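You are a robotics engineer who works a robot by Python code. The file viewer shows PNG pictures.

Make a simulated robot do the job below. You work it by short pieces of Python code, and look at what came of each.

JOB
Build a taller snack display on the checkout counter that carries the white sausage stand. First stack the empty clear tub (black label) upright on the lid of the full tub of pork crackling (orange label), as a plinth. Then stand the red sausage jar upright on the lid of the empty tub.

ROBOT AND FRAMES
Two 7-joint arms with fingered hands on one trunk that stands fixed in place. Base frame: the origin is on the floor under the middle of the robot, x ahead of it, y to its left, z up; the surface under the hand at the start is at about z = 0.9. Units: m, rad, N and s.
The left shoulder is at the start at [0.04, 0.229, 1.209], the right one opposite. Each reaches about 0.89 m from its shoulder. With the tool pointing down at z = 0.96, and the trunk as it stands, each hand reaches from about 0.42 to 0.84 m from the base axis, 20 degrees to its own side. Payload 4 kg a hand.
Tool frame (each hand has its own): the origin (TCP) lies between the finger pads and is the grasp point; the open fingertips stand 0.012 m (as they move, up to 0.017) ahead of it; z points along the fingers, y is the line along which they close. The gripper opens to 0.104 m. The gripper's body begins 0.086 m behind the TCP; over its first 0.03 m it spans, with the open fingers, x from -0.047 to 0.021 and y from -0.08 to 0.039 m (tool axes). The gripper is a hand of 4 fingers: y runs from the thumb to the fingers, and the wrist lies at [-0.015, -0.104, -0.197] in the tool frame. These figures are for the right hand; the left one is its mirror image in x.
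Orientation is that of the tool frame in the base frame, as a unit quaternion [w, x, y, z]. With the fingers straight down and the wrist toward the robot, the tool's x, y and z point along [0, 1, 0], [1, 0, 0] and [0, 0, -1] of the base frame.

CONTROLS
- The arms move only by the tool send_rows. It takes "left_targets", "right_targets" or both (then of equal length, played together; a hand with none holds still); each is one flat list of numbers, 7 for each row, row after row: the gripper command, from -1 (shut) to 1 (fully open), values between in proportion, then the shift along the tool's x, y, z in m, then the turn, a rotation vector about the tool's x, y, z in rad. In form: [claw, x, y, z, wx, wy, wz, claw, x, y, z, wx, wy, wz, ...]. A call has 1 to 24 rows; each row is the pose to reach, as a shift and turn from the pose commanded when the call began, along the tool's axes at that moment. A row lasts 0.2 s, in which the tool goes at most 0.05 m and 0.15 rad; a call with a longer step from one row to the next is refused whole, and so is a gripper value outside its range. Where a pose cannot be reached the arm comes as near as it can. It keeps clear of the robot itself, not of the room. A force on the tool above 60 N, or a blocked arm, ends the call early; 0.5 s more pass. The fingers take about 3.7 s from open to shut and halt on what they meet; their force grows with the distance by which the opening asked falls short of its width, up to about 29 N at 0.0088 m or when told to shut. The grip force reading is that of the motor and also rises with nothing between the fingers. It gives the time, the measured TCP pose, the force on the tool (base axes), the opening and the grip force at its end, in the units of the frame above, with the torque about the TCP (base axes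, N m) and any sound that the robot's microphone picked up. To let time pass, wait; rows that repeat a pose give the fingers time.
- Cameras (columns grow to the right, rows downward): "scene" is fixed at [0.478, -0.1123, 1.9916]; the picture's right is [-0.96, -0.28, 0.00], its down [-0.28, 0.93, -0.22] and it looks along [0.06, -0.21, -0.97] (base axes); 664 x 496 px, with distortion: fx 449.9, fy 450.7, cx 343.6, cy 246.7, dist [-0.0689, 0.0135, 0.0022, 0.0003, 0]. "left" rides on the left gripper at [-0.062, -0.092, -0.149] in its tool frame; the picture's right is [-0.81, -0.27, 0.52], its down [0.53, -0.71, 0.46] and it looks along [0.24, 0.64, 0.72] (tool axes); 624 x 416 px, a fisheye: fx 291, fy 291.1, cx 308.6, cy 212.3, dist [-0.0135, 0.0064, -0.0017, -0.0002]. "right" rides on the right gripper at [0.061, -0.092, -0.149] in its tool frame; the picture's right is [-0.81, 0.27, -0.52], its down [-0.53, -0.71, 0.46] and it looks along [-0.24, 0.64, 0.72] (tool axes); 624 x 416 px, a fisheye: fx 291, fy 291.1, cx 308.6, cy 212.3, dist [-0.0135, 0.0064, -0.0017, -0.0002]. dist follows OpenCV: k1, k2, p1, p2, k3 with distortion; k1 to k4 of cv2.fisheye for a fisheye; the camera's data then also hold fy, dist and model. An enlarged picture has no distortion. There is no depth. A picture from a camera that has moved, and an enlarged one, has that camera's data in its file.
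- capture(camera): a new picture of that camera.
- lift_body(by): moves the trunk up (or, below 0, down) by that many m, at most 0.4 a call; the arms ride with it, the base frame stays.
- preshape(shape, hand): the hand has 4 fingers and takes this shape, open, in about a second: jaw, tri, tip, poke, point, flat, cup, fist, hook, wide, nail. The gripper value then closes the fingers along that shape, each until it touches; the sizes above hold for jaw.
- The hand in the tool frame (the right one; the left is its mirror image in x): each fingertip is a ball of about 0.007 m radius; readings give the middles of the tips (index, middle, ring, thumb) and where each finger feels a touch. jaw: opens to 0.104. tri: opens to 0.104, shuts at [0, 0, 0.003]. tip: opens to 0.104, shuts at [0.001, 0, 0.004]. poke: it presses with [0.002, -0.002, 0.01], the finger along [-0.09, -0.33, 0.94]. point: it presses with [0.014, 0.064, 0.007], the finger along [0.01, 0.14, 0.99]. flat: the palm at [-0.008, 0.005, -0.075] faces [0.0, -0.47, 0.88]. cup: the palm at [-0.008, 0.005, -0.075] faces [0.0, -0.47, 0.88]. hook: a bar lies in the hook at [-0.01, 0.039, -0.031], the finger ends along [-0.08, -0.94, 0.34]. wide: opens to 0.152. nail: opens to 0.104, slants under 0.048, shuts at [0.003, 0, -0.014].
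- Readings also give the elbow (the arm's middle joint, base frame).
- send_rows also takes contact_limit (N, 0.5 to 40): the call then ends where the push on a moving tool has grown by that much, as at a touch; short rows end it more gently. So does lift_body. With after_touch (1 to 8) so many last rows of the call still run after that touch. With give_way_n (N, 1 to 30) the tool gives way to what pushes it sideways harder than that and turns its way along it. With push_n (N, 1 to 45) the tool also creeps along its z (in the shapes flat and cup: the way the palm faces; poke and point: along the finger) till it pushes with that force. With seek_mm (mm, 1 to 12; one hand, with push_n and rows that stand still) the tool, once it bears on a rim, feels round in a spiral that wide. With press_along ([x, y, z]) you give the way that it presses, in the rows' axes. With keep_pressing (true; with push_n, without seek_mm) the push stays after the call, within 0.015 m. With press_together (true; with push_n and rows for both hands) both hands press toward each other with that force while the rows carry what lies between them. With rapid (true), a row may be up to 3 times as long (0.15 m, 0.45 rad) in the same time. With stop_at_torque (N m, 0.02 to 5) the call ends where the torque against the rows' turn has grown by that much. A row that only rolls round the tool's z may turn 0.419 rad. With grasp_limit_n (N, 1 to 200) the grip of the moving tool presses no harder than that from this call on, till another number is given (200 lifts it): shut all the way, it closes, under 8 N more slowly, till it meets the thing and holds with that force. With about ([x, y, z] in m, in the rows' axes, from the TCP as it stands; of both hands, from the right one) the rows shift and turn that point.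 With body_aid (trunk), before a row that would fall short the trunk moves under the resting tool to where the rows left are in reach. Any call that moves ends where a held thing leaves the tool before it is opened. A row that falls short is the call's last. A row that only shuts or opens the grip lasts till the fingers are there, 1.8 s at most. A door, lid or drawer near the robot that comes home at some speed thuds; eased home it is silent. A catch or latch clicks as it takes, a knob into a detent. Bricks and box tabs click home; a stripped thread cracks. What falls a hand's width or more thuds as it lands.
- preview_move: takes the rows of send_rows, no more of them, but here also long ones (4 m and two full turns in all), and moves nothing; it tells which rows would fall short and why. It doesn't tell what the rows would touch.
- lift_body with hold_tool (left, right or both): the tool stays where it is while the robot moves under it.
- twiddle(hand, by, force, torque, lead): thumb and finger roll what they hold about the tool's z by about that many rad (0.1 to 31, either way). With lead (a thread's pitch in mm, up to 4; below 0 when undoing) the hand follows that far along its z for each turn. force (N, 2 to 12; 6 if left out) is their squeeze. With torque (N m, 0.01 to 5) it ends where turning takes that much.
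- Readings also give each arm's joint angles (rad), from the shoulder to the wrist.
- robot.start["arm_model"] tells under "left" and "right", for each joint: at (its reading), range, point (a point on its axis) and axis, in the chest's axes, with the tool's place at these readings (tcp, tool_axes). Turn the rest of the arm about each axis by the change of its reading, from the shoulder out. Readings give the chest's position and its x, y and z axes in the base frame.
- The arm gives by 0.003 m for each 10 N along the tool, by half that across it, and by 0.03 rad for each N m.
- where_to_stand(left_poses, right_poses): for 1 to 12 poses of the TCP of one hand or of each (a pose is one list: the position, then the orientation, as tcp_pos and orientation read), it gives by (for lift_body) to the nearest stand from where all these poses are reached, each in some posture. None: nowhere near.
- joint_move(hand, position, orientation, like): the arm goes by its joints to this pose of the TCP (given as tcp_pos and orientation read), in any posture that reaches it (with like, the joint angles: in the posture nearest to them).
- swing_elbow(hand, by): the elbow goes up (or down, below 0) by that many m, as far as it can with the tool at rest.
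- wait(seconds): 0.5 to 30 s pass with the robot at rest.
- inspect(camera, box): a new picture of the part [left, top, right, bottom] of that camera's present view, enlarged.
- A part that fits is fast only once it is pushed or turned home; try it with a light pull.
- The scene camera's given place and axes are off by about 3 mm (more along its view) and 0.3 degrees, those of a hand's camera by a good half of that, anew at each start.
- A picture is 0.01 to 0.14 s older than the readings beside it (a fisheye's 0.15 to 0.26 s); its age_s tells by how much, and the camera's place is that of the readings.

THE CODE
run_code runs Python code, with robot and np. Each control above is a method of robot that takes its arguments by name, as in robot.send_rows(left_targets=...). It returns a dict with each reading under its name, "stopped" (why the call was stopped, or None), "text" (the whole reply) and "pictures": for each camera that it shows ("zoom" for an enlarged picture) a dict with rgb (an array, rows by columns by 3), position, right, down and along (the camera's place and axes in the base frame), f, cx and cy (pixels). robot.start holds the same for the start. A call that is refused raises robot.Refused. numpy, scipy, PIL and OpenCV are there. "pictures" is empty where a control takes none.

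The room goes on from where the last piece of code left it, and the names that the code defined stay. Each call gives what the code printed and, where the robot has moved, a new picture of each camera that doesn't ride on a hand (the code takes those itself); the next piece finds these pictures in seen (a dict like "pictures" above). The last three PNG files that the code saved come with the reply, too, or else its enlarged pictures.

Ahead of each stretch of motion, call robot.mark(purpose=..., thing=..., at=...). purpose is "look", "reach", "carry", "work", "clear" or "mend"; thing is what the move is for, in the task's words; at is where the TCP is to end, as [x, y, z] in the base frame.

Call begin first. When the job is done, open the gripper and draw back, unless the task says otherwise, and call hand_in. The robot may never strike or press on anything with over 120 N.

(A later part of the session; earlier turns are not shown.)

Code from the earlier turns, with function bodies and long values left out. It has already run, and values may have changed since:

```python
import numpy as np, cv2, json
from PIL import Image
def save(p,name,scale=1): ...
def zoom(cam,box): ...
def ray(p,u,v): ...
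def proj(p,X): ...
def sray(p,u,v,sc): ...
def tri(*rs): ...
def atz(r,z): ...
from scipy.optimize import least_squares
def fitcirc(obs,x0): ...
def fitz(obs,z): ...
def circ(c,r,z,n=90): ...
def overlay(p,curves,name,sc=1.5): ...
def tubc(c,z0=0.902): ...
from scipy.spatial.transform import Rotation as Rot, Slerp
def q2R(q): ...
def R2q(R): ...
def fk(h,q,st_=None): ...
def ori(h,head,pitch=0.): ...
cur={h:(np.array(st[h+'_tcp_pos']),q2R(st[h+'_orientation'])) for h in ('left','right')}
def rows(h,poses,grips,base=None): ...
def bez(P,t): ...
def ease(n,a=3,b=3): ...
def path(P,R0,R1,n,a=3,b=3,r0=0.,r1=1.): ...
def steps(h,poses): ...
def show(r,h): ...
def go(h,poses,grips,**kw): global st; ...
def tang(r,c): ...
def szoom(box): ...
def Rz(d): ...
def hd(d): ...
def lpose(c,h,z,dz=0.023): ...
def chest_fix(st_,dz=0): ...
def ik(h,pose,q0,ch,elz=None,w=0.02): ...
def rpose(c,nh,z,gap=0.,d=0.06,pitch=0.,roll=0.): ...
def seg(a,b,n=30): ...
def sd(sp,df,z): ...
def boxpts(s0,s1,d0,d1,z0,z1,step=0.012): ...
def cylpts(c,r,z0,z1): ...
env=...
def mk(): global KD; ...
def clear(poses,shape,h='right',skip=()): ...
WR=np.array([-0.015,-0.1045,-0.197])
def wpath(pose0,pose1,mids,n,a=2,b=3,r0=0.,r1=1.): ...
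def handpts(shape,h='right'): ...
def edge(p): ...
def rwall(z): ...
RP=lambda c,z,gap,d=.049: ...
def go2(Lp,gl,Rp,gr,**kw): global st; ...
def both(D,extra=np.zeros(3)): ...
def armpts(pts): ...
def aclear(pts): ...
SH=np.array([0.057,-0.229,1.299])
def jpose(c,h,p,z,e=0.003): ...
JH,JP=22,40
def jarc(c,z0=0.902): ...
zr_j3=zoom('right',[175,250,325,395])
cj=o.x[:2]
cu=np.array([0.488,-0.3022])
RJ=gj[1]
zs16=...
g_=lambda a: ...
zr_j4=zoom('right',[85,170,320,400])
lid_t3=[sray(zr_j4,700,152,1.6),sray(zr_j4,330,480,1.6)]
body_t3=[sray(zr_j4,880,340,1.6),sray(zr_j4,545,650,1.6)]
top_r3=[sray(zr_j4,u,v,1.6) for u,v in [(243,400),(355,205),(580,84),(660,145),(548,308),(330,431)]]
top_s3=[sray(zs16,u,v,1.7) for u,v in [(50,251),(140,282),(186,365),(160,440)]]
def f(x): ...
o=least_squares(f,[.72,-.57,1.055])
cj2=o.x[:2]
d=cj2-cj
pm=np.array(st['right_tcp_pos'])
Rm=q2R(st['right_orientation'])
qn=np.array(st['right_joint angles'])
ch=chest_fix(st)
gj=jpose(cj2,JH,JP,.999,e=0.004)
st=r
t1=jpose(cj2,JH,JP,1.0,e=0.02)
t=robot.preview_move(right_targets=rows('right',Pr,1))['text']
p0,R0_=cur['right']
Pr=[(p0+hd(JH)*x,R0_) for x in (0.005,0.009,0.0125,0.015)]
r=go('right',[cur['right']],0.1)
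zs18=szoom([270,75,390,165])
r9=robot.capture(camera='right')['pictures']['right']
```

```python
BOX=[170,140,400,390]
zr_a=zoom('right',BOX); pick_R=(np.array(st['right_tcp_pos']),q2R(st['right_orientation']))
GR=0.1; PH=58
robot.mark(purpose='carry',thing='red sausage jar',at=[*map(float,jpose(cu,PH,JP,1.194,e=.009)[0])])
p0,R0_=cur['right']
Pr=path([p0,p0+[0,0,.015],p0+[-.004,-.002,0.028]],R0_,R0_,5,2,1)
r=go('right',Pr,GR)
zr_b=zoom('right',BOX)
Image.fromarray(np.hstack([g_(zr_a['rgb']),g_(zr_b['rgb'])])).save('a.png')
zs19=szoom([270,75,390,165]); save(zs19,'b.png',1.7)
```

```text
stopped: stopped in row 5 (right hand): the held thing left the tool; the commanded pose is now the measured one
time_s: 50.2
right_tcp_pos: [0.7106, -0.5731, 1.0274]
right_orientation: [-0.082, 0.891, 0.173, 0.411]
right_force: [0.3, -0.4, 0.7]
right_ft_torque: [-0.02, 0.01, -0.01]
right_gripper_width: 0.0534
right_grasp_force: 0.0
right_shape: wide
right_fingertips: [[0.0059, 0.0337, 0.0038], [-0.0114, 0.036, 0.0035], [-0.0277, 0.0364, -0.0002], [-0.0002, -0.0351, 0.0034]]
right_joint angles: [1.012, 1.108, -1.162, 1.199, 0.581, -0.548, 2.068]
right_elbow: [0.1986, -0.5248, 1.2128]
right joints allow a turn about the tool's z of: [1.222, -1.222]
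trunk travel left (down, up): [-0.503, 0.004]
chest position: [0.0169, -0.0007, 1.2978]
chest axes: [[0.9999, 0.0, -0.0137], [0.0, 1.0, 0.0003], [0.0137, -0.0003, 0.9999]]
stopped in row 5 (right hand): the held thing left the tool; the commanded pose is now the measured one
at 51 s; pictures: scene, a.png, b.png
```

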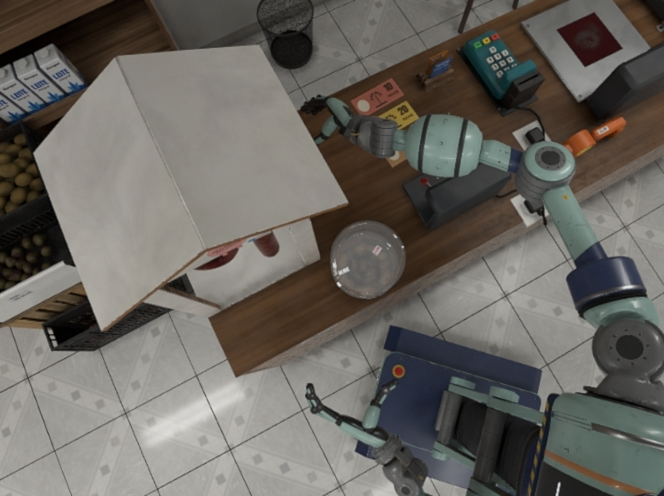

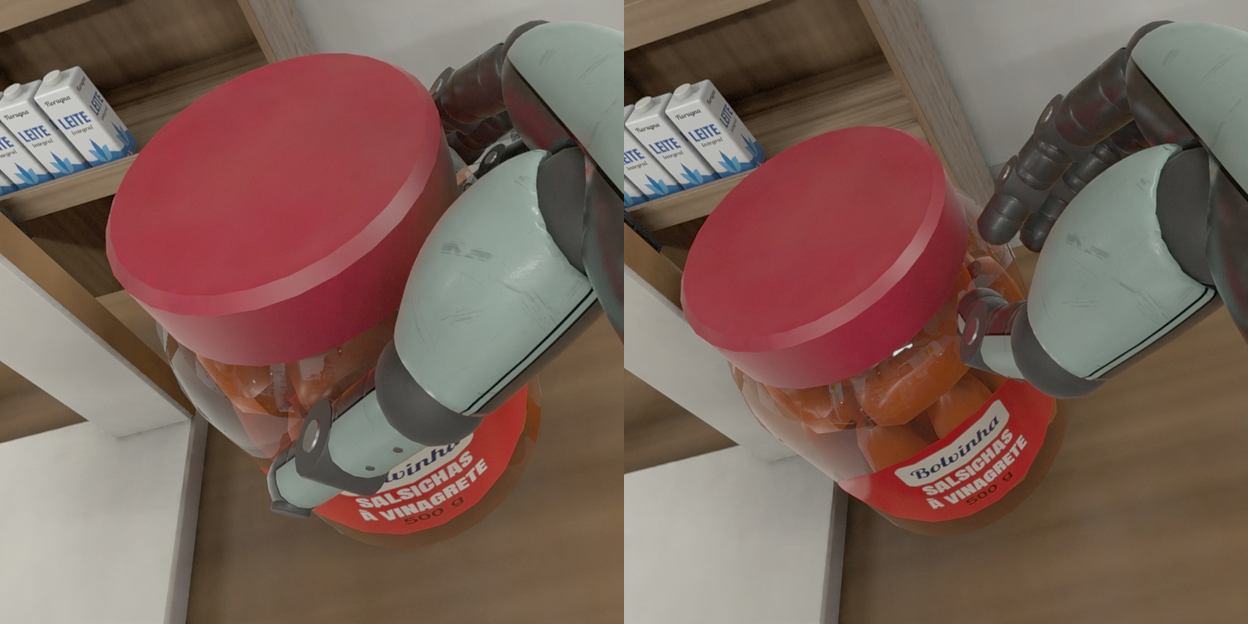

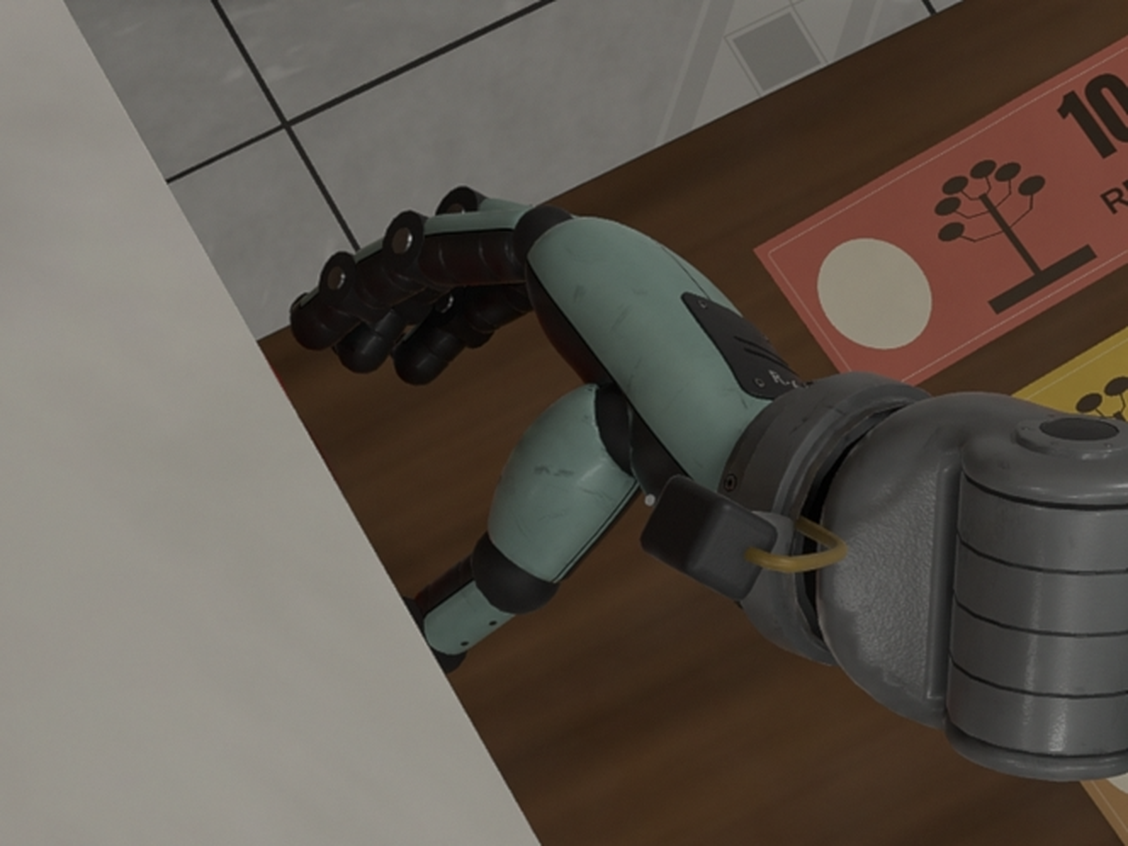

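```python
zr_j5=zoom('right',[185,160,365,375]); Image.fromarray(g_(zr_j5['rgb'])).resize((998,998),Image.LANCZOS).save('a.png')
r10=robot.capture(camera='right')['pictures']['right']; save(r10,'b.png',2)
l8=robot.capture(camera='left')['pictures']['left']; save(l8,'c.png',2)
print(robot.preview_move(right_targets=[1,0,0,0,0,0,0])['text'])
```

```text
every row is in reach
right fingertips at the last pose, as now bent (base frame): [[0.736, -0.614, 1.03], [0.725, -0.618, 1.017], [0.713, -0.624, 1.007], [0.696, -0.527, 1.026]]
at 51 s; pictures: scene, a.png, b.png, c.png
```

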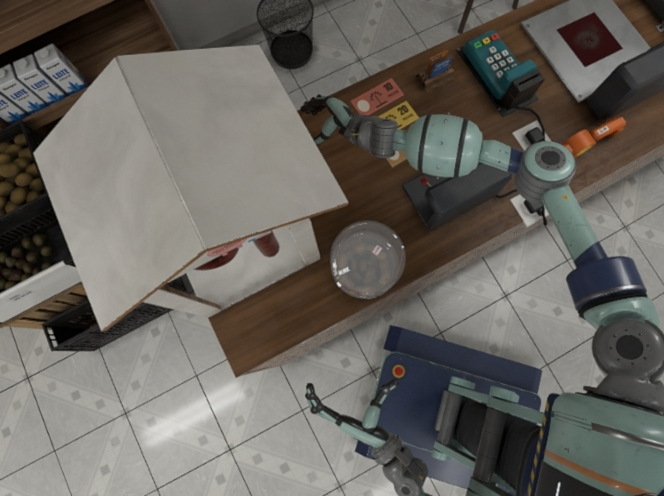

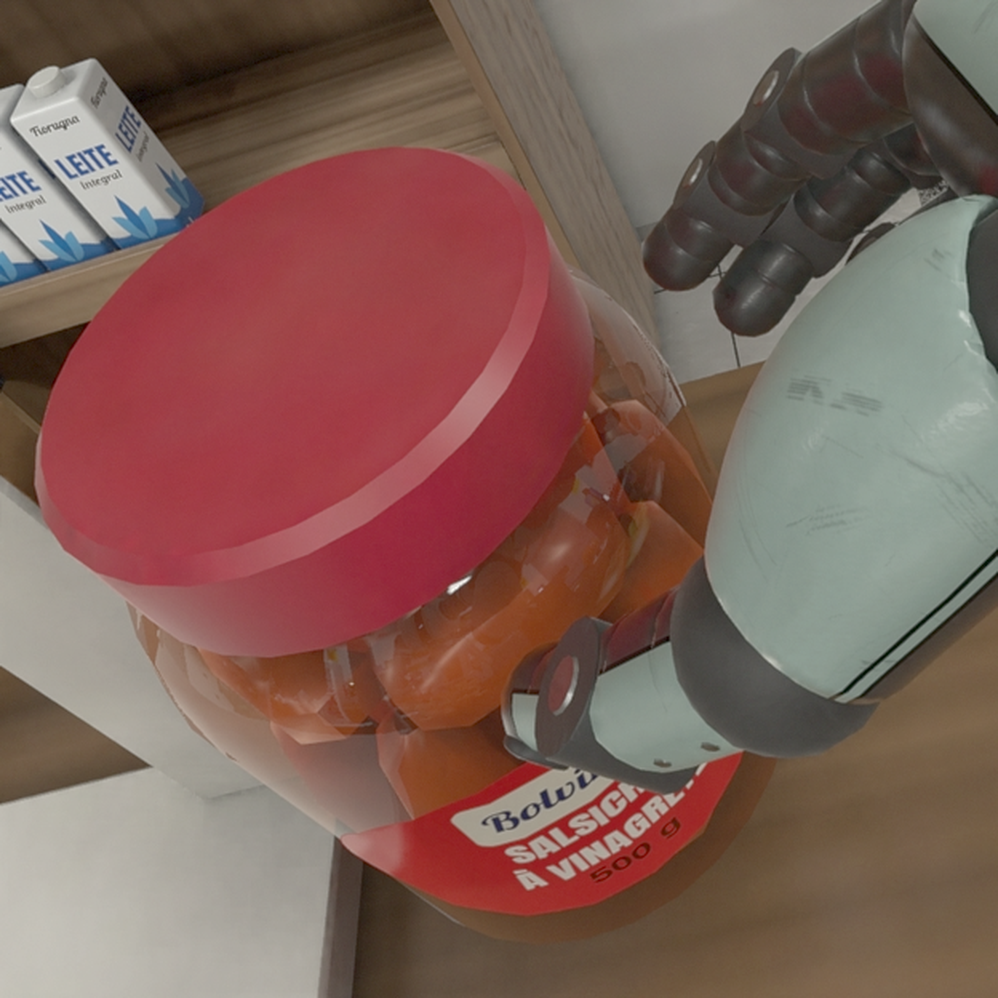

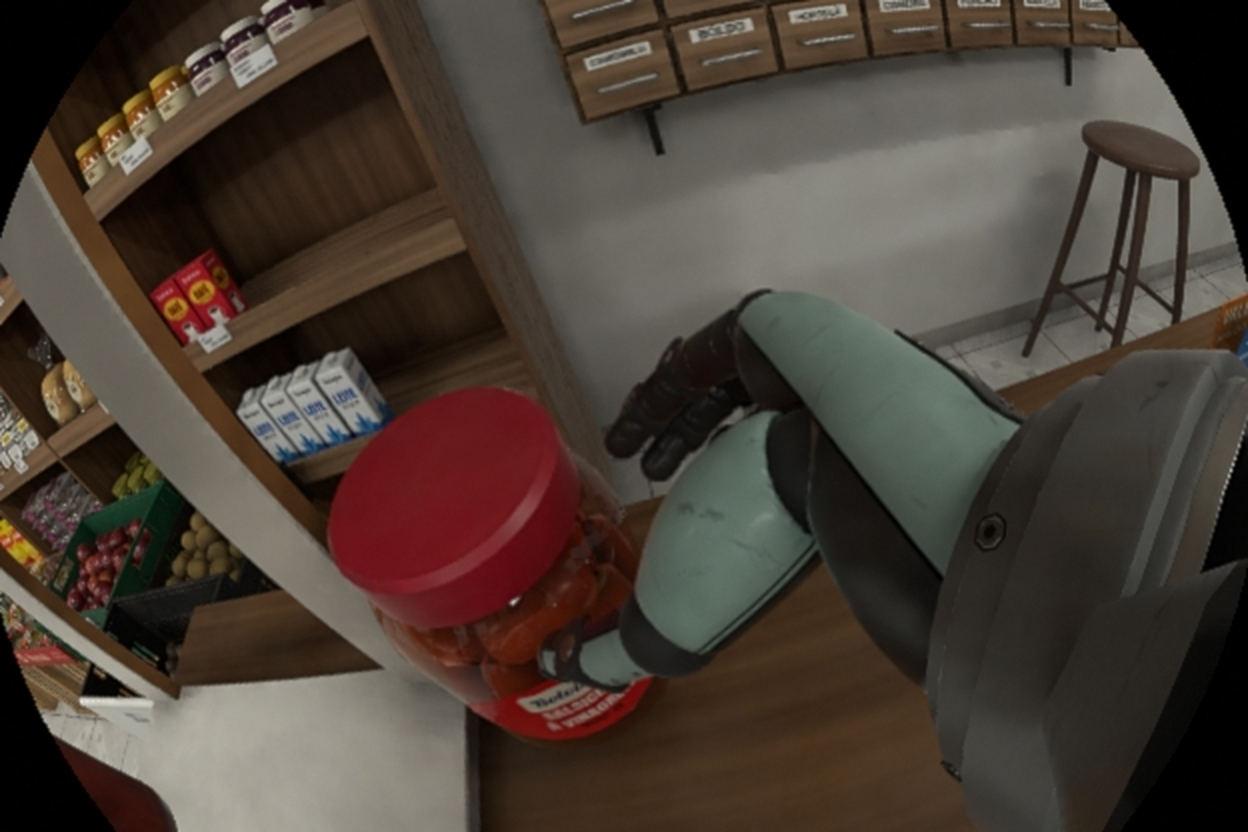

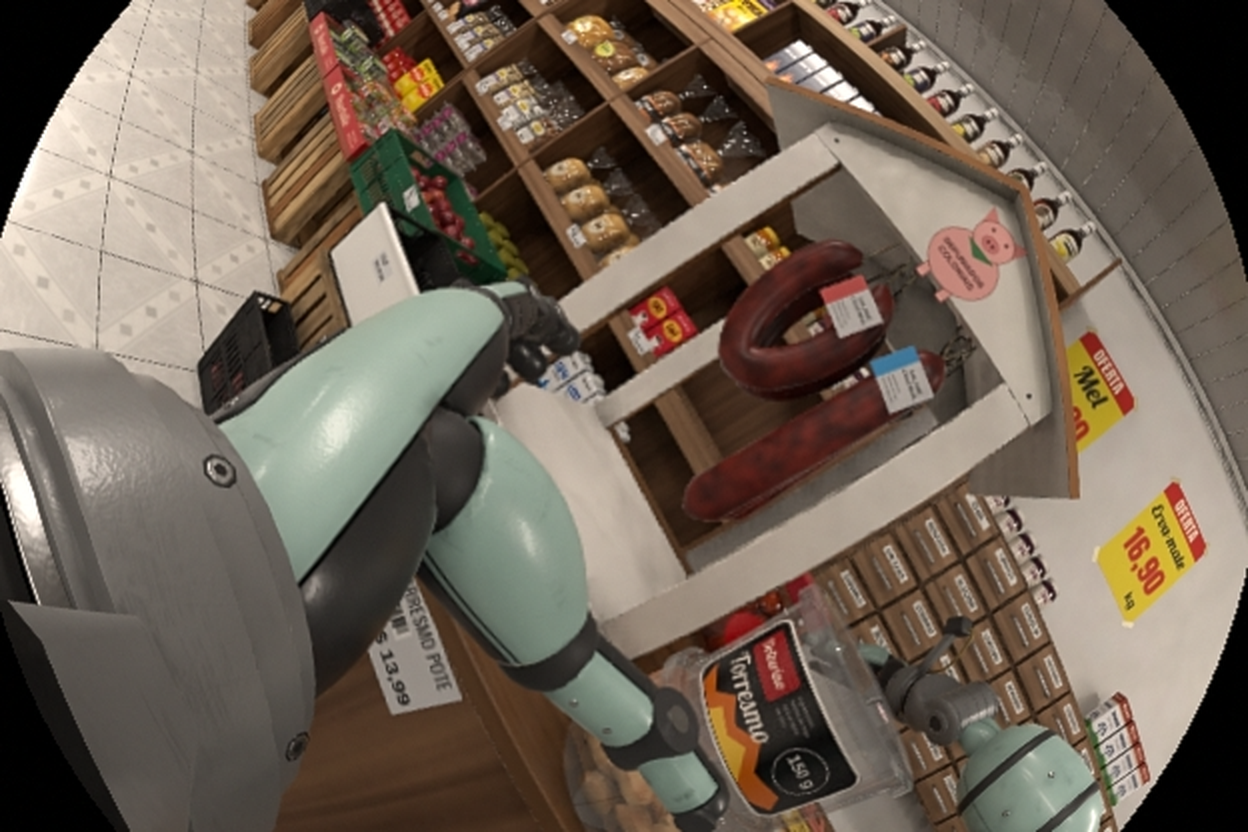

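```python
lid_t4=[sray(zr_j5,560,255,1.6),sray(zr_j5,115,590,1.6)]; body_t4=[sray(zr_j5,700,450,1.6),sray(zr_j5,340,838,1.6)]
top_r4=[sray(zr_j5,u,v,1.6) for u,v in [(42,460),(160,247),(400,147),(524,240),(410,450),(170,558)]]
def f(x):
    return [.5*(np.hypot(*(atz(r,x[2])[:2]-x[:2]))-.043) for r in top_r4]+[tang(r,x)[0]-.0451 for r in lid_t4]+[tang(r,x)[0]-.0544 for r in body_t4]+[np.hypot(*(atz(sray(zs19,300,420,1.7),x[2]-.003)[:2]-x[:2]))-.0451]
o=least_squares(f,[.76,-.55,1.055]); print(o.x,o.fun); cj3=o.x[:2]; print('x+y',cj3.sum(),'x-y',cj3[0]-cj3[1])
print('lid edges',[np.round(tang(sray(zr_j5,*uv,1.6),cj3),4) for uv in [(525,192),(65,550),(592,322),(175,640)]])
for uv in [(118,582),(97,567)]: p=atz(sray(zr_j3,*uv,1.6),.903 if uv[0]>100 else .913); print('stand back corner',p,p[0]+p[1],p[0]-p[1])
p=atz(sray(zr_j3,850,133,1.6),.903); print('counter back',p[0]-p[1])
qn=np.array(st['right_joint angles']); ch=chest_fix(st)
for p in (60,70):
  for h in (22,32,42):
    pose=jpose(cj3,h,p,1.042,e=-.003); w=pose[0]+pose[1]@WR
    q,e,pts=ik('right',pose,qn,ch,elz=1.22,w=0.002)
    print('p',p,'h',h,'wrist',w.round(3),np.linalg.norm(w-SH).round(3),clear([pose],'wide',skip=('jar',)),q.round(2),round(e,3),aclear(pts),robot.preview_move(right_targets=rows('right',[pose],1))['text'].split('\n')[0])
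for p in (60,70):
  for h in (25,35,45):
    pose=jpose(cu,h,p,1.25,e=-.003); w=pose[0]+pose[1]@WR
    print('PLACE p',p,'h',h,'wrist',w.round(3),np.linalg.norm(w-SH).round(3),clear([pose],'wide',skip=('jar',)))
    for elz in (1.2,1.3):
        q,e,pts=ik('right',pose,np.array([.5,1.2,-.3,2.3,1.2,-1.2,1.6]),ch,elz=elz,w=0.002)
        print('    ',q.round(2),round(e,3),pts[3].round(2),aclear(pts))
```

```text
[ 0.7622 -0.5505  1.0561] [-0.0005 -0.0003 -0.0005 -0.0007 -0.0008 -0.0004 -0.0005 -0.0002 -0.0021
 -0.0009  0.0022]
x+y 0.21171685146178165 x-y 1.3126933991816618
lid edges [array([0.0441, 1.0577]), array([0.0449, 1.0552]), array([0.0443, 1.024 ]), array([0.045 , 1.0271])]
stand back corner [ 0.8121 -0.5165  0.903 ] 0.29565838805461064 1.3285841920146901
stand back corner [ 0.8126 -0.5171  0.913 ] 0.2954675517774763 1.3296977258653575
counter back 1.45149059012592
p 60 h 22 wrist [ 0.622 -0.494  1.205] 0.632 {'roof': (0.056, 0), 'postRB': (0.058, 0)} [ 1.23  0.79 -1.1   0.81  0.73 -0.9   1.52] 0.0 ('roof', 0.045) every row is in reach
p 60 h 32 wrist [ 0.615 -0.519  1.205] 0.636 {'roof': (0.052, 0), 'postRB': (0.068, 0)} [ 1.22  0.81 -1.06  0.77  0.9  -0.8   1.23] 0.0 ('roof', 0.06) every row is in reach
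p 60 h 42 wrist [ 0.612 -0.545  1.205] 0.645 {'roof': (0.051, 0)} [ 1.22  0.78 -0.98  0.66  1.1  -0.76  0.84] 0.0 ('roof', 0.076) every row is in reach
p 70 h 22 wrist [ 0.65  -0.483  1.222] 0.65 {'roof': (0.031, 0), 'postRB': (0.048, 0), 'saus': (0.054, 0)} [ 1.25  0.62 -0.82  0.59  0.51 -1.05  1.26] 0.0 ('roof', 0.017) every row is in reach
p 70 h 32 wrist [ 0.64  -0.503  1.222] 0.649 {'roof': (0.042, 0), 'postRB': (0.059, 0), 'saus': (0.069, 0)} [ 1.24  0.66 -0.82  0.6   0.66 -0.97  1.04] 0.0 ('roof', 0.028) every row is in reach
p 70 h 42 wrist [ 0.634 -0.525  1.222] 0.653 {'roof': (0.053, 0), 'postRB': (0.065, 0)} [ 1.23  0.65 -0.7   0.54  0.74 -0.92  0.74] 0.0 ('roof', 0.042) every row is in reach
PLACE p 60 h 25 wrist [ 0.346 -0.253  1.413] 0.311 {'roof': (0.036, 0)}
     [ 1.51  1.12 -1.05  2.35  1.01 -1.98  2.25] 0.003 [ 0.23 -0.53  1.3 ] ('roof', 0.172)
     [ 1.53  1.12 -1.08  2.35  1.01 -1.98  2.26] 0.0 [ 0.23 -0.53  1.3 ] ('roof', 0.172)
PLACE p 60 h 35 wrist [ 0.339 -0.279  1.413] 0.308 {'roof': (0.023, 0)}
     [ 1.14  1.07 -0.61  2.36  0.94 -1.98  1.96] 0.001 [ 0.23 -0.52  1.24] ('device', 0.131)
     [ 1.49  1.21 -1.03  2.36  1.05 -1.8   2.09] 0.0 [ 0.21 -0.54  1.3 ] ('roof', 0.186)
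PLACE p 60 h 45 wrist [ 0.337 -0.305  1.413] 0.312 {'roof': (0.011, 0), 'postR': (0.067, 0), 'gable': (0.067, 0)}
     [ 0.92  0.99 -0.31  2.35  0.93 -1.95  1.69] 0.0 [ 0.23 -0.51  1.2 ] ('device', 0.09)
     [ 1.46  1.29 -1.    2.35  1.1  -1.62  1.9 ] 0.0 [ 0.18 -0.55  1.3 ] ('device', 0.189)
PLACE p 70 h 25 wrist [ 0.373 -0.241  1.43 ] 0.342 {'roof': (0.032, 0)}
     [ 1.81  1.08 -1.37  2.25  1.17 -1.98  2.23] 0.004 [ 0.24 -0.52  1.35] ('roof', 0.164)
     [ 1.82  1.07 -1.39  2.25  1.17 -1.98  2.23] 0.001 [ 0.24 -0.52  1.35] ('roof', 0.165)
PLACE p 70 h 35 wrist [ 0.364 -0.262  1.43 ] 0.335 {'roof': (0.019, 0)}
     [ 1.51  1.1  -1.02  2.27  1.09 -1.98  1.98] 0.003 [ 0.24 -0.52  1.3 ] ('roof', 0.164)
     [ 1.53  1.1  -1.04  2.27  1.1  -1.98  1.99] 0.0 [ 0.24 -0.52  1.3 ] ('roof', 0.165)
PLACE p 70 h 45 wrist [ 0.359 -0.284  1.43 ] 0.333 {'roof': (0.006, 0), 'postR': (0.065, 0), 'gable': (0.065, 0)}
     [ 1.23  1.06 -0.67  2.28  1.04 -1.98  1.73] 0.002 [ 0.24 -0.52  1.26] ('device', 0.143)
     [ 1.49  1.16 -0.99  2.28  1.13 -1.83  1.81] 0.0 [ 0.22 -0.54  1.3 ] ('roof', 0.175)
at 51 s; pictures: scene
```

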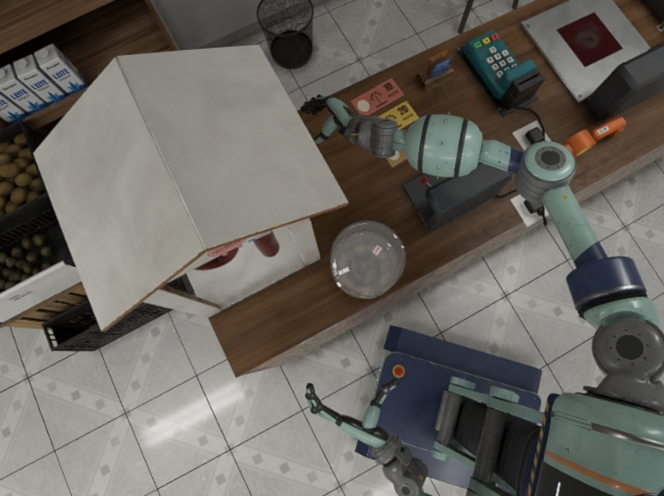

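```python
env['jar']=np.vstack([cylpts(cj3,.054,.9,1.01),cylpts(cj3,.05,1.022,1.023),cylpts(cj3,.0453,1.026,1.056)]); env['postRB']=boxpts(0.2955,0.36,1.305,1.33,0.9,1.31); mk()
_hp2=handpts
def handpts(shape,h='right'):
    if isinstance(shape,str): return _hp2(shape,h)
    y=shape/2+.007; S=[]
    for x in (0.007,-0.011,-0.029):
        ch_=[(-0.045,-0.115),(0.027,-0.079),(y-0.006 if x!=-0.011 else y+.002,-0.042),(y,0.002)]
        for i,(a,b) in enumerate(zip(ch_,ch_[1:])):
            for p in seg([x,*a],[x,*b],7): S.append([*p,(0.016,0.01,0.008)[i]])
    for a,b,rr in (([0,-0.025,-0.095],[0,-0.045,-0.052],.014),([0,-0.045,-0.052],[0,-max(y,.062),-0.022],.009),([0,-max(y,.062),-0.022],[0,-y,0.002],.008)):
        for p in seg(a,b,5): S.append([*p,rr])
    for p in seg([-0.015,-0.055,-0.13],[-0.015,-0.104,-0.197],4): S.append([*p,0.042])
    S.append([0.068,-0.098,-0.157,0.022])
    return np.array(S)
JH,JP=34,66
gj=jpose(cj3,JH,JP,1.044,e=-0.003)
p0,R0_=cur['right']
n=11; sl=Slerp([0,1],Rot.from_matrix([R0_,gj[1]])); ur=ease(n,1,4); 
ut=np.array([0,0.02,0.06,0.13,0.23,0.37,0.55,0.73,0.87,0.96,1]); uz=np.clip(ur*1.6,0,1)
Pr=[(np.array([*(p0[:2]+(gj[0][:2]-p0[:2])*t),p0[2]+(gj[0][2]-p0[2])*z+0.005*np.sin(np.pi*t)]),sl(min(u,1)).as_matrix()) for t,z,u in zip(ut,uz,ur)]
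ws=np.minimum(0.083+0.0055*np.arange(1,n+1),0.126)
print(steps('right',Pr),[clear([P_],float(w_-.005)).get('jar') for P_,w_ in zip(Pr,ws)],clear(Pr,0.126))
GO=0.66
t=robot.preview_move(right_targets=rows('right',Pr,GO))['text']; print(t)
if t.startswith('every'):
    robot.mark(purpose='mend',thing='red sausage jar',at=[*map(float,gj[0])])
    r=go('right',Pr,GO)
    print(gj[0],aclear(fk('right',st['right_joint angles'],chest_fix(st))[2]))
```

```text
(np.float64(0.010739066425429688), 0.057886879201195424) [(0.015, 0), (0.017, 0), (0.017, 0), (0.015, 0), (0.013, 0), (0.012, 0), (0.011, 0), (0.012, 0), (0.012, 0), (0.012, 0), (0.013, 0)] {'jar': (0.014, 7), 'roof': (0.045, 7), 'postRB': (0.066, 10)}
every row is in reach
right fingertips at the last pose, as now bent (base frame): [[0.798, -0.584, 1.044], [0.785, -0.592, 1.037], [0.771, -0.603, 1.034], [0.74, -0.508, 1.042]]
stopped: None
time_s: 53.4
right_tcp_pos: [0.7653, -0.5486, 1.0445]
right_orientation: [-0.062, 0.935, 0.287, 0.198]
right_force: [-0.5, 0.3, 0.4]
right_ft_torque: [0.05, 0.04, 0.01]
right_gripper_width: 0.1247
right_grasp_force: 0.2
right_shape: wide
right_fingertips: [[0.0062, 0.0695, -0.0041], [-0.0108, 0.0698, -0.0028], [-0.0278, 0.0699, -0.006], [-0.0001, -0.0697, -0.0044]]
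right_joint angles: [1.349, 0.764, -1.276, 0.656, 1.038, -0.826, 1.129]
right_elbow: [0.3052, -0.4476, 1.2466]
right joints allow a turn about the tool's z of: [0.0, -0.349]
trunk travel left (down, up): [-0.503, 0.004]
chest position: [0.0167, -0.0004, 1.2979]
chest axes: [[0.9999, 0.0, -0.0135], [0.0, 1.0, 0.0], [0.0135, 0.0, 0.9999]]
[ 0.7647 -0.5488  1.044 ] ('roof', 0.041)
at 53 s; pictures: scene
```

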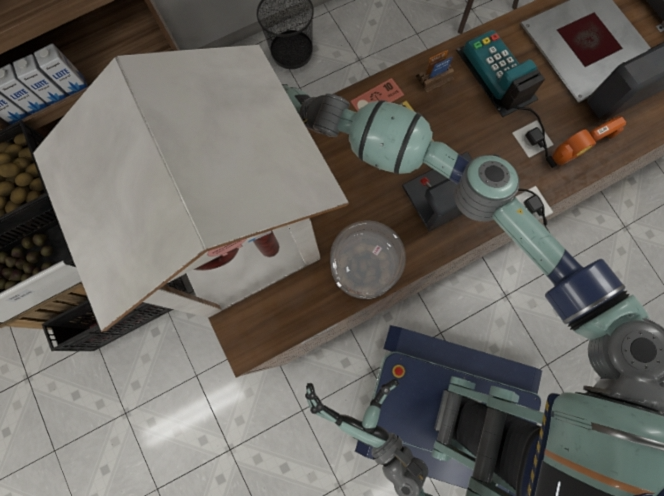

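```python
pm=np.array(st['right_tcp_pos']);Rm=q2R(st['right_orientation']); tips=np.array(st['right_fingertips'])@Rm.T+pm; print(tips,np.hypot(*(tips[:,:2]-cj3).T))
r11=robot.capture(camera='right')['pictures']['right']; overlay(r11,jarc(cj3,.901)+[tips],'b.png',2)
zr_j6=zoom('right',[220,170,400,400]); overlay(zr_j6,jarc(cj3,.901)+[tips],'a.png',1.6)
zl12=zoom('left',[350,260,470,370]); overlay(zl12,jarc(cj3,.901)+[tips],'c.png',1.6)
```

```text
[[ 0.8076 -0.6039  1.0506]
 [ 0.7954 -0.6125  1.0425]
 [ 0.7815 -0.6221  1.0385]
 [ 0.7246 -0.492   1.0486]] [0.0701 0.0704 0.0741 0.0695]
at 53 s; pictures: b.png, a.png, c.png
```

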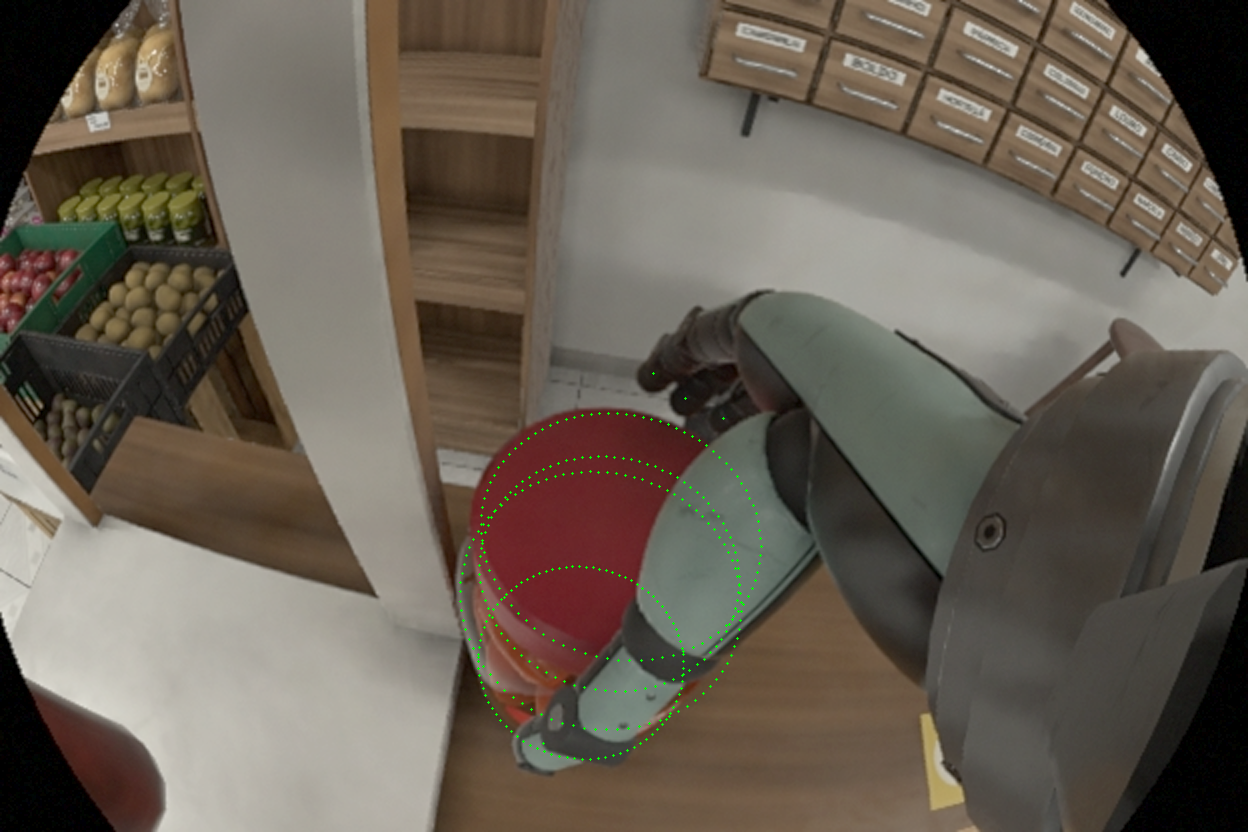

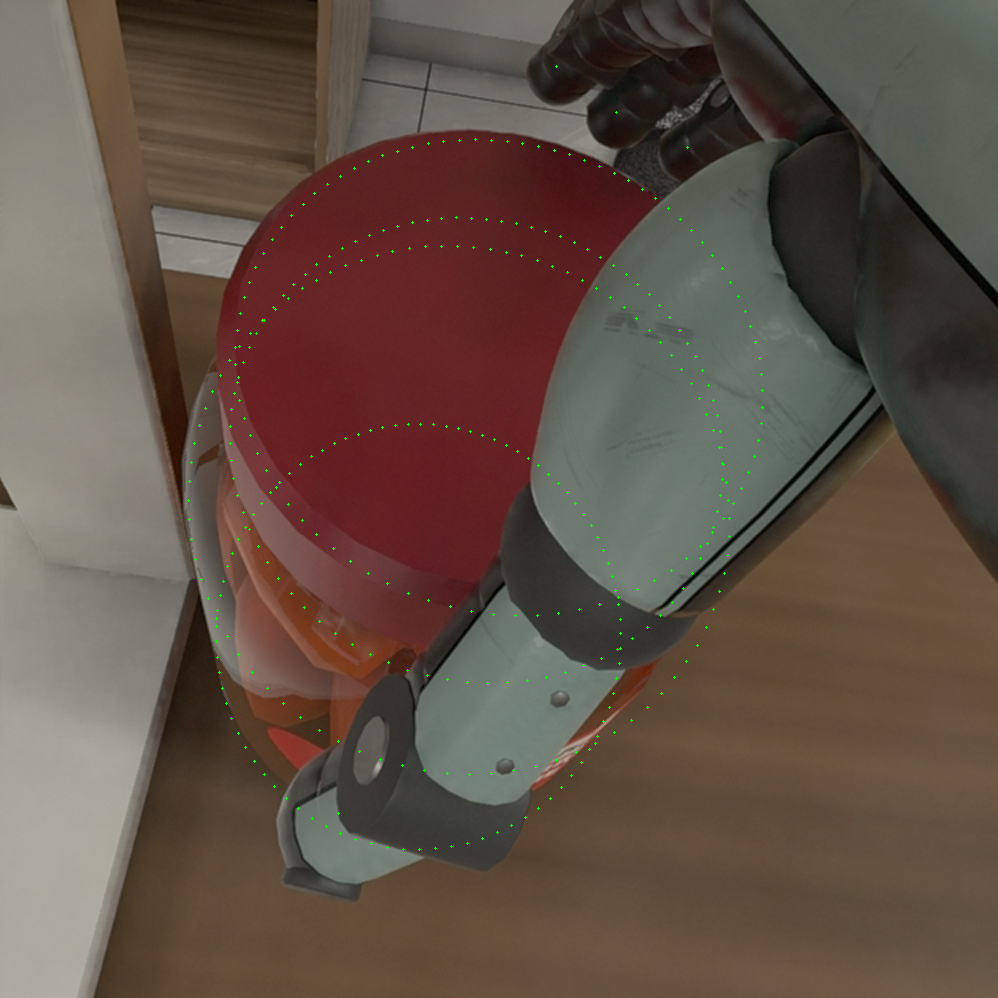

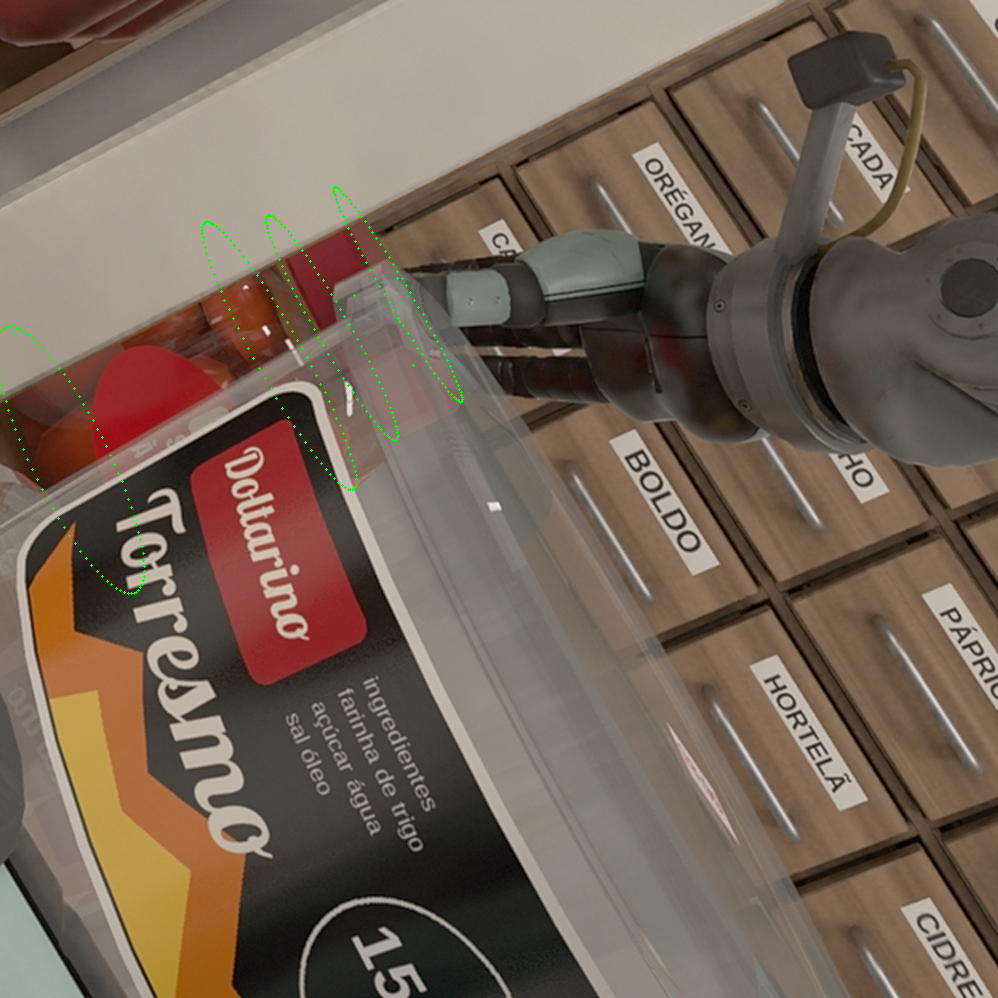

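```python
top_r5=[sray(zr_j6,u,v,1.6) for u,v in [(237,390),(298,495),(400,570),(470,579),(465,131),(620,172),(330,166)]]
o=least_squares(lambda x:[np.hypot(*(atz(r,x[2])[:2]-x[:2]))-.0425 for r in top_r5]+[(x[2]-1.055)*.3],[*cj3,1.055]); print(o.x,o.fun); cj4=o.x[:2]
gj=jpose(cj4,JH,JP,1.042,e=-0.0035)
dlt=gj[0]-pm; print(dlt)
assert np.linalg.norm(dlt)<0.007
p0,R0_=cur['right']; GR=-1
r=go('right',[(p0+dlt,R0_),(p0+dlt,R0_)],[0.55,GR])
pm=np.array(st['right_tcp_pos']);Rm=q2R(st['right_orientation']); tips=np.array(st['right_fingertips'])@Rm.T+pm; print(tips,np.hypot(*(tips[:,:2]-cj4).T))
BOX=[220,170,400,400]
zr_a=zoom('right',BOX); overlay(zr_a,jarc(cj4,.901)+[tips],'a.png',1.6)
```

```text
[ 0.7659 -0.5512  1.0546] [ 0.0001 -0.0002  0.0006 -0.0006 -0.0004  0.0002  0.0001 -0.0001]
[ 0.0035 -0.0006 -0.0025]
stopped: None
time_s: 55.6
right_tcp_pos: [0.7696, -0.5496, 1.0435]
right_orientation: [-0.062, 0.936, 0.285, 0.199]
right_force: [-1.4, 1.7, 0.5]
right_ft_torque: [-0.12, -0.05, 0.0]
right_gripper_width: 0.0968
right_grasp_force: 29.2
right_shape: wide
right_fingertips: [[0.0058, 0.0493, 0.0035], [-0.0111, 0.0504, 0.004], [-0.0277, 0.0453, 0.0006], [-0.0006, -0.0502, 0.0033]]
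right_touch: [[0.006, 0.0454, 0.0023], [-0.0108, 0.0467, 0.0042], [-0.0262, 0.0412, 0.0006], [0.0005, -0.0448, -0.0132]]
right_joint angles: [1.353, 0.737, -1.271, 0.602, 1.049, -0.81, 1.098]
right_elbow: [0.3069, -0.438, 1.2461]
right joints allow a turn about the tool's z of: [0.0, -0.349]
trunk travel left (down, up): [-0.503, 0.004]
chest position: [0.0169, 0.0002, 1.2977]
chest axes: [[0.9999, 0.0, -0.0131], [0.0, 1.0, -0.0004], [0.0131, 0.0004, 0.9999]]
[[ 0.8027 -0.5868  1.0425]
 [ 0.7906 -0.5962  1.0352]
 [ 0.7741 -0.6011  1.0315]
 [ 0.7423 -0.5075  1.0404]] [0.0512 0.0513 0.0506 0.0497]
at 56 s; pictures: scene, a.png
```

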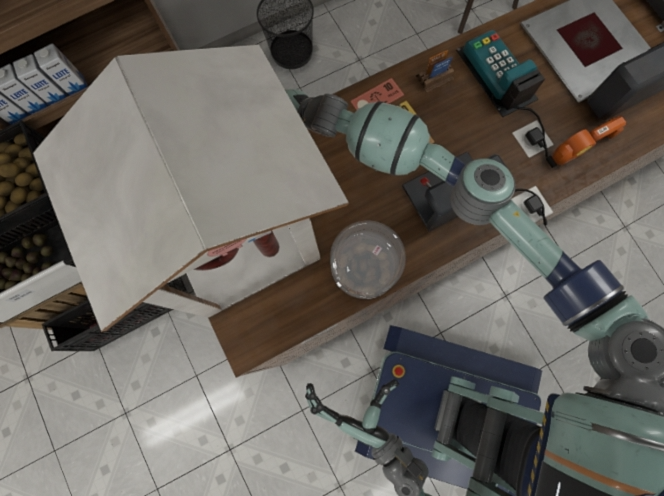

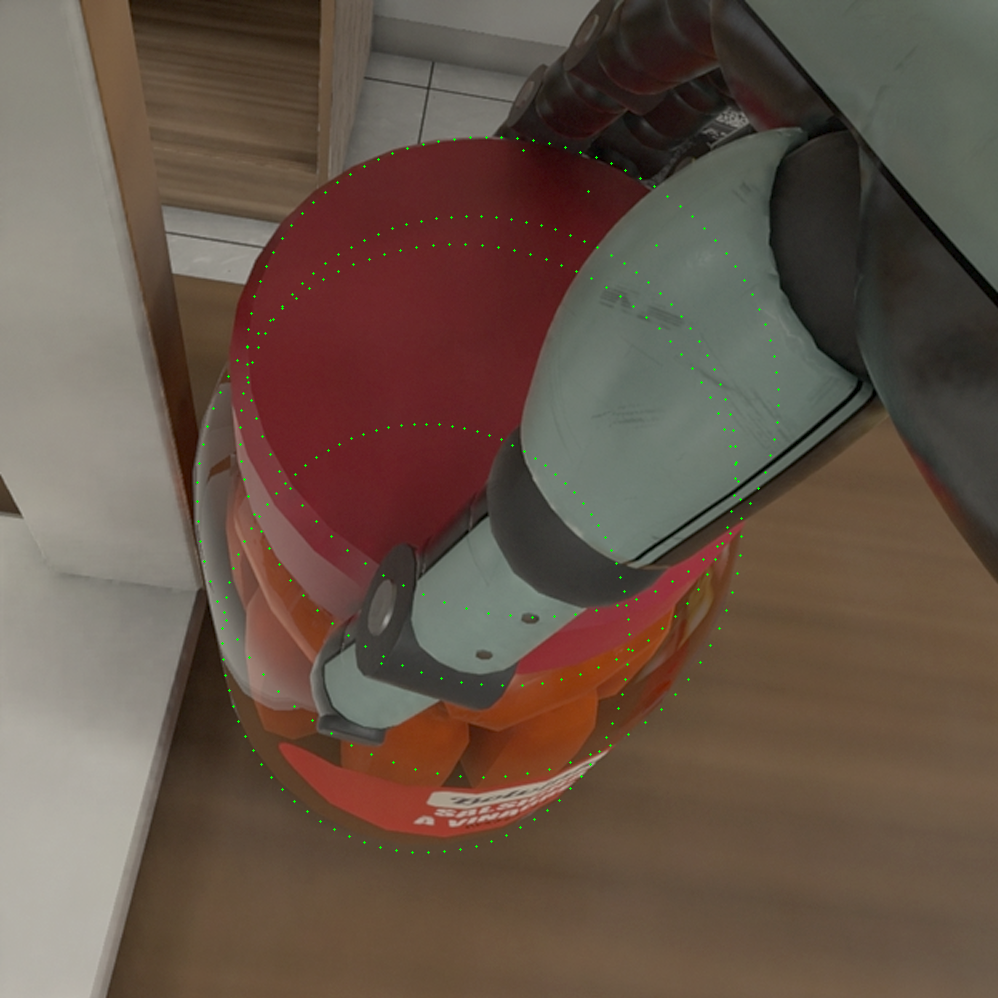

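```python
pick_R=(pm.copy(),Rm.copy()); PH=38
robot.mark(purpose='carry',thing='red sausage jar',at=[*map(float,jpose(cu,PH,JP,1.237,e=-.004)[0])])
p0,R0_=cur['right']
Pr=[(p0+np.array([-x,-x,z]),R0_) for x,z in ((0,.002),(0,.005),(.0005,.009),(.001,.012))]
r=go('right',Pr,GR)
zr_b=zoom('right',BOX)
Image.fromarray(np.hstack([g_(zr_a['rgb']),g_(zr_b['rgb'])])).save('a.png')
zl13=zoom('left',[335,265,455,375]); overlay(zl13,jarc(cj4,.901+st['right_tcp_pos'][2]-pm[2]),'c.png',1.6)
```

```text
stopped: None
time_s: 57.7
right_tcp_pos: [0.7666, -0.5497, 1.0549]
right_orientation: [-0.064, 0.935, 0.287, 0.198]
right_force: [0.3, -0.4, -9.0]
right_ft_torque: [0.03, 0.01, 0.02]
right_gripper_width: 0.0889
right_grasp_force: 29.1
right_shape: wide
right_fingertips: [[0.0044, 0.0481, 0.0044], [-0.0104, 0.0496, 0.004], [-0.0274, 0.0448, 0.0007], [-0.0007, -0.0514, 0.0043]]
right_touch: [[0.0051, 0.0443, 0.0025], [-0.0109, 0.0456, 0.004], [-0.027, 0.0407, 0.0007], [-0.0001, -0.0453, -0.0096]]
right_joint angles: [1.365, 0.764, -1.267, 0.658, 1.035, -0.846, 1.119]
right_elbow: [0.3046, -0.4457, 1.2493]
right joints allow a turn about the tool's z of: [0.0, -0.524]
trunk travel left (down, up): [-0.503, 0.004]
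chest position: [0.0184, -0.0014, 1.2973]
chest axes: [[0.9999, 0.0, -0.0149], [0.0, 1.0, 0.0008], [0.0149, -0.0008, 0.9999]]
at 58 s; pictures: scene, a.png, c.png
```

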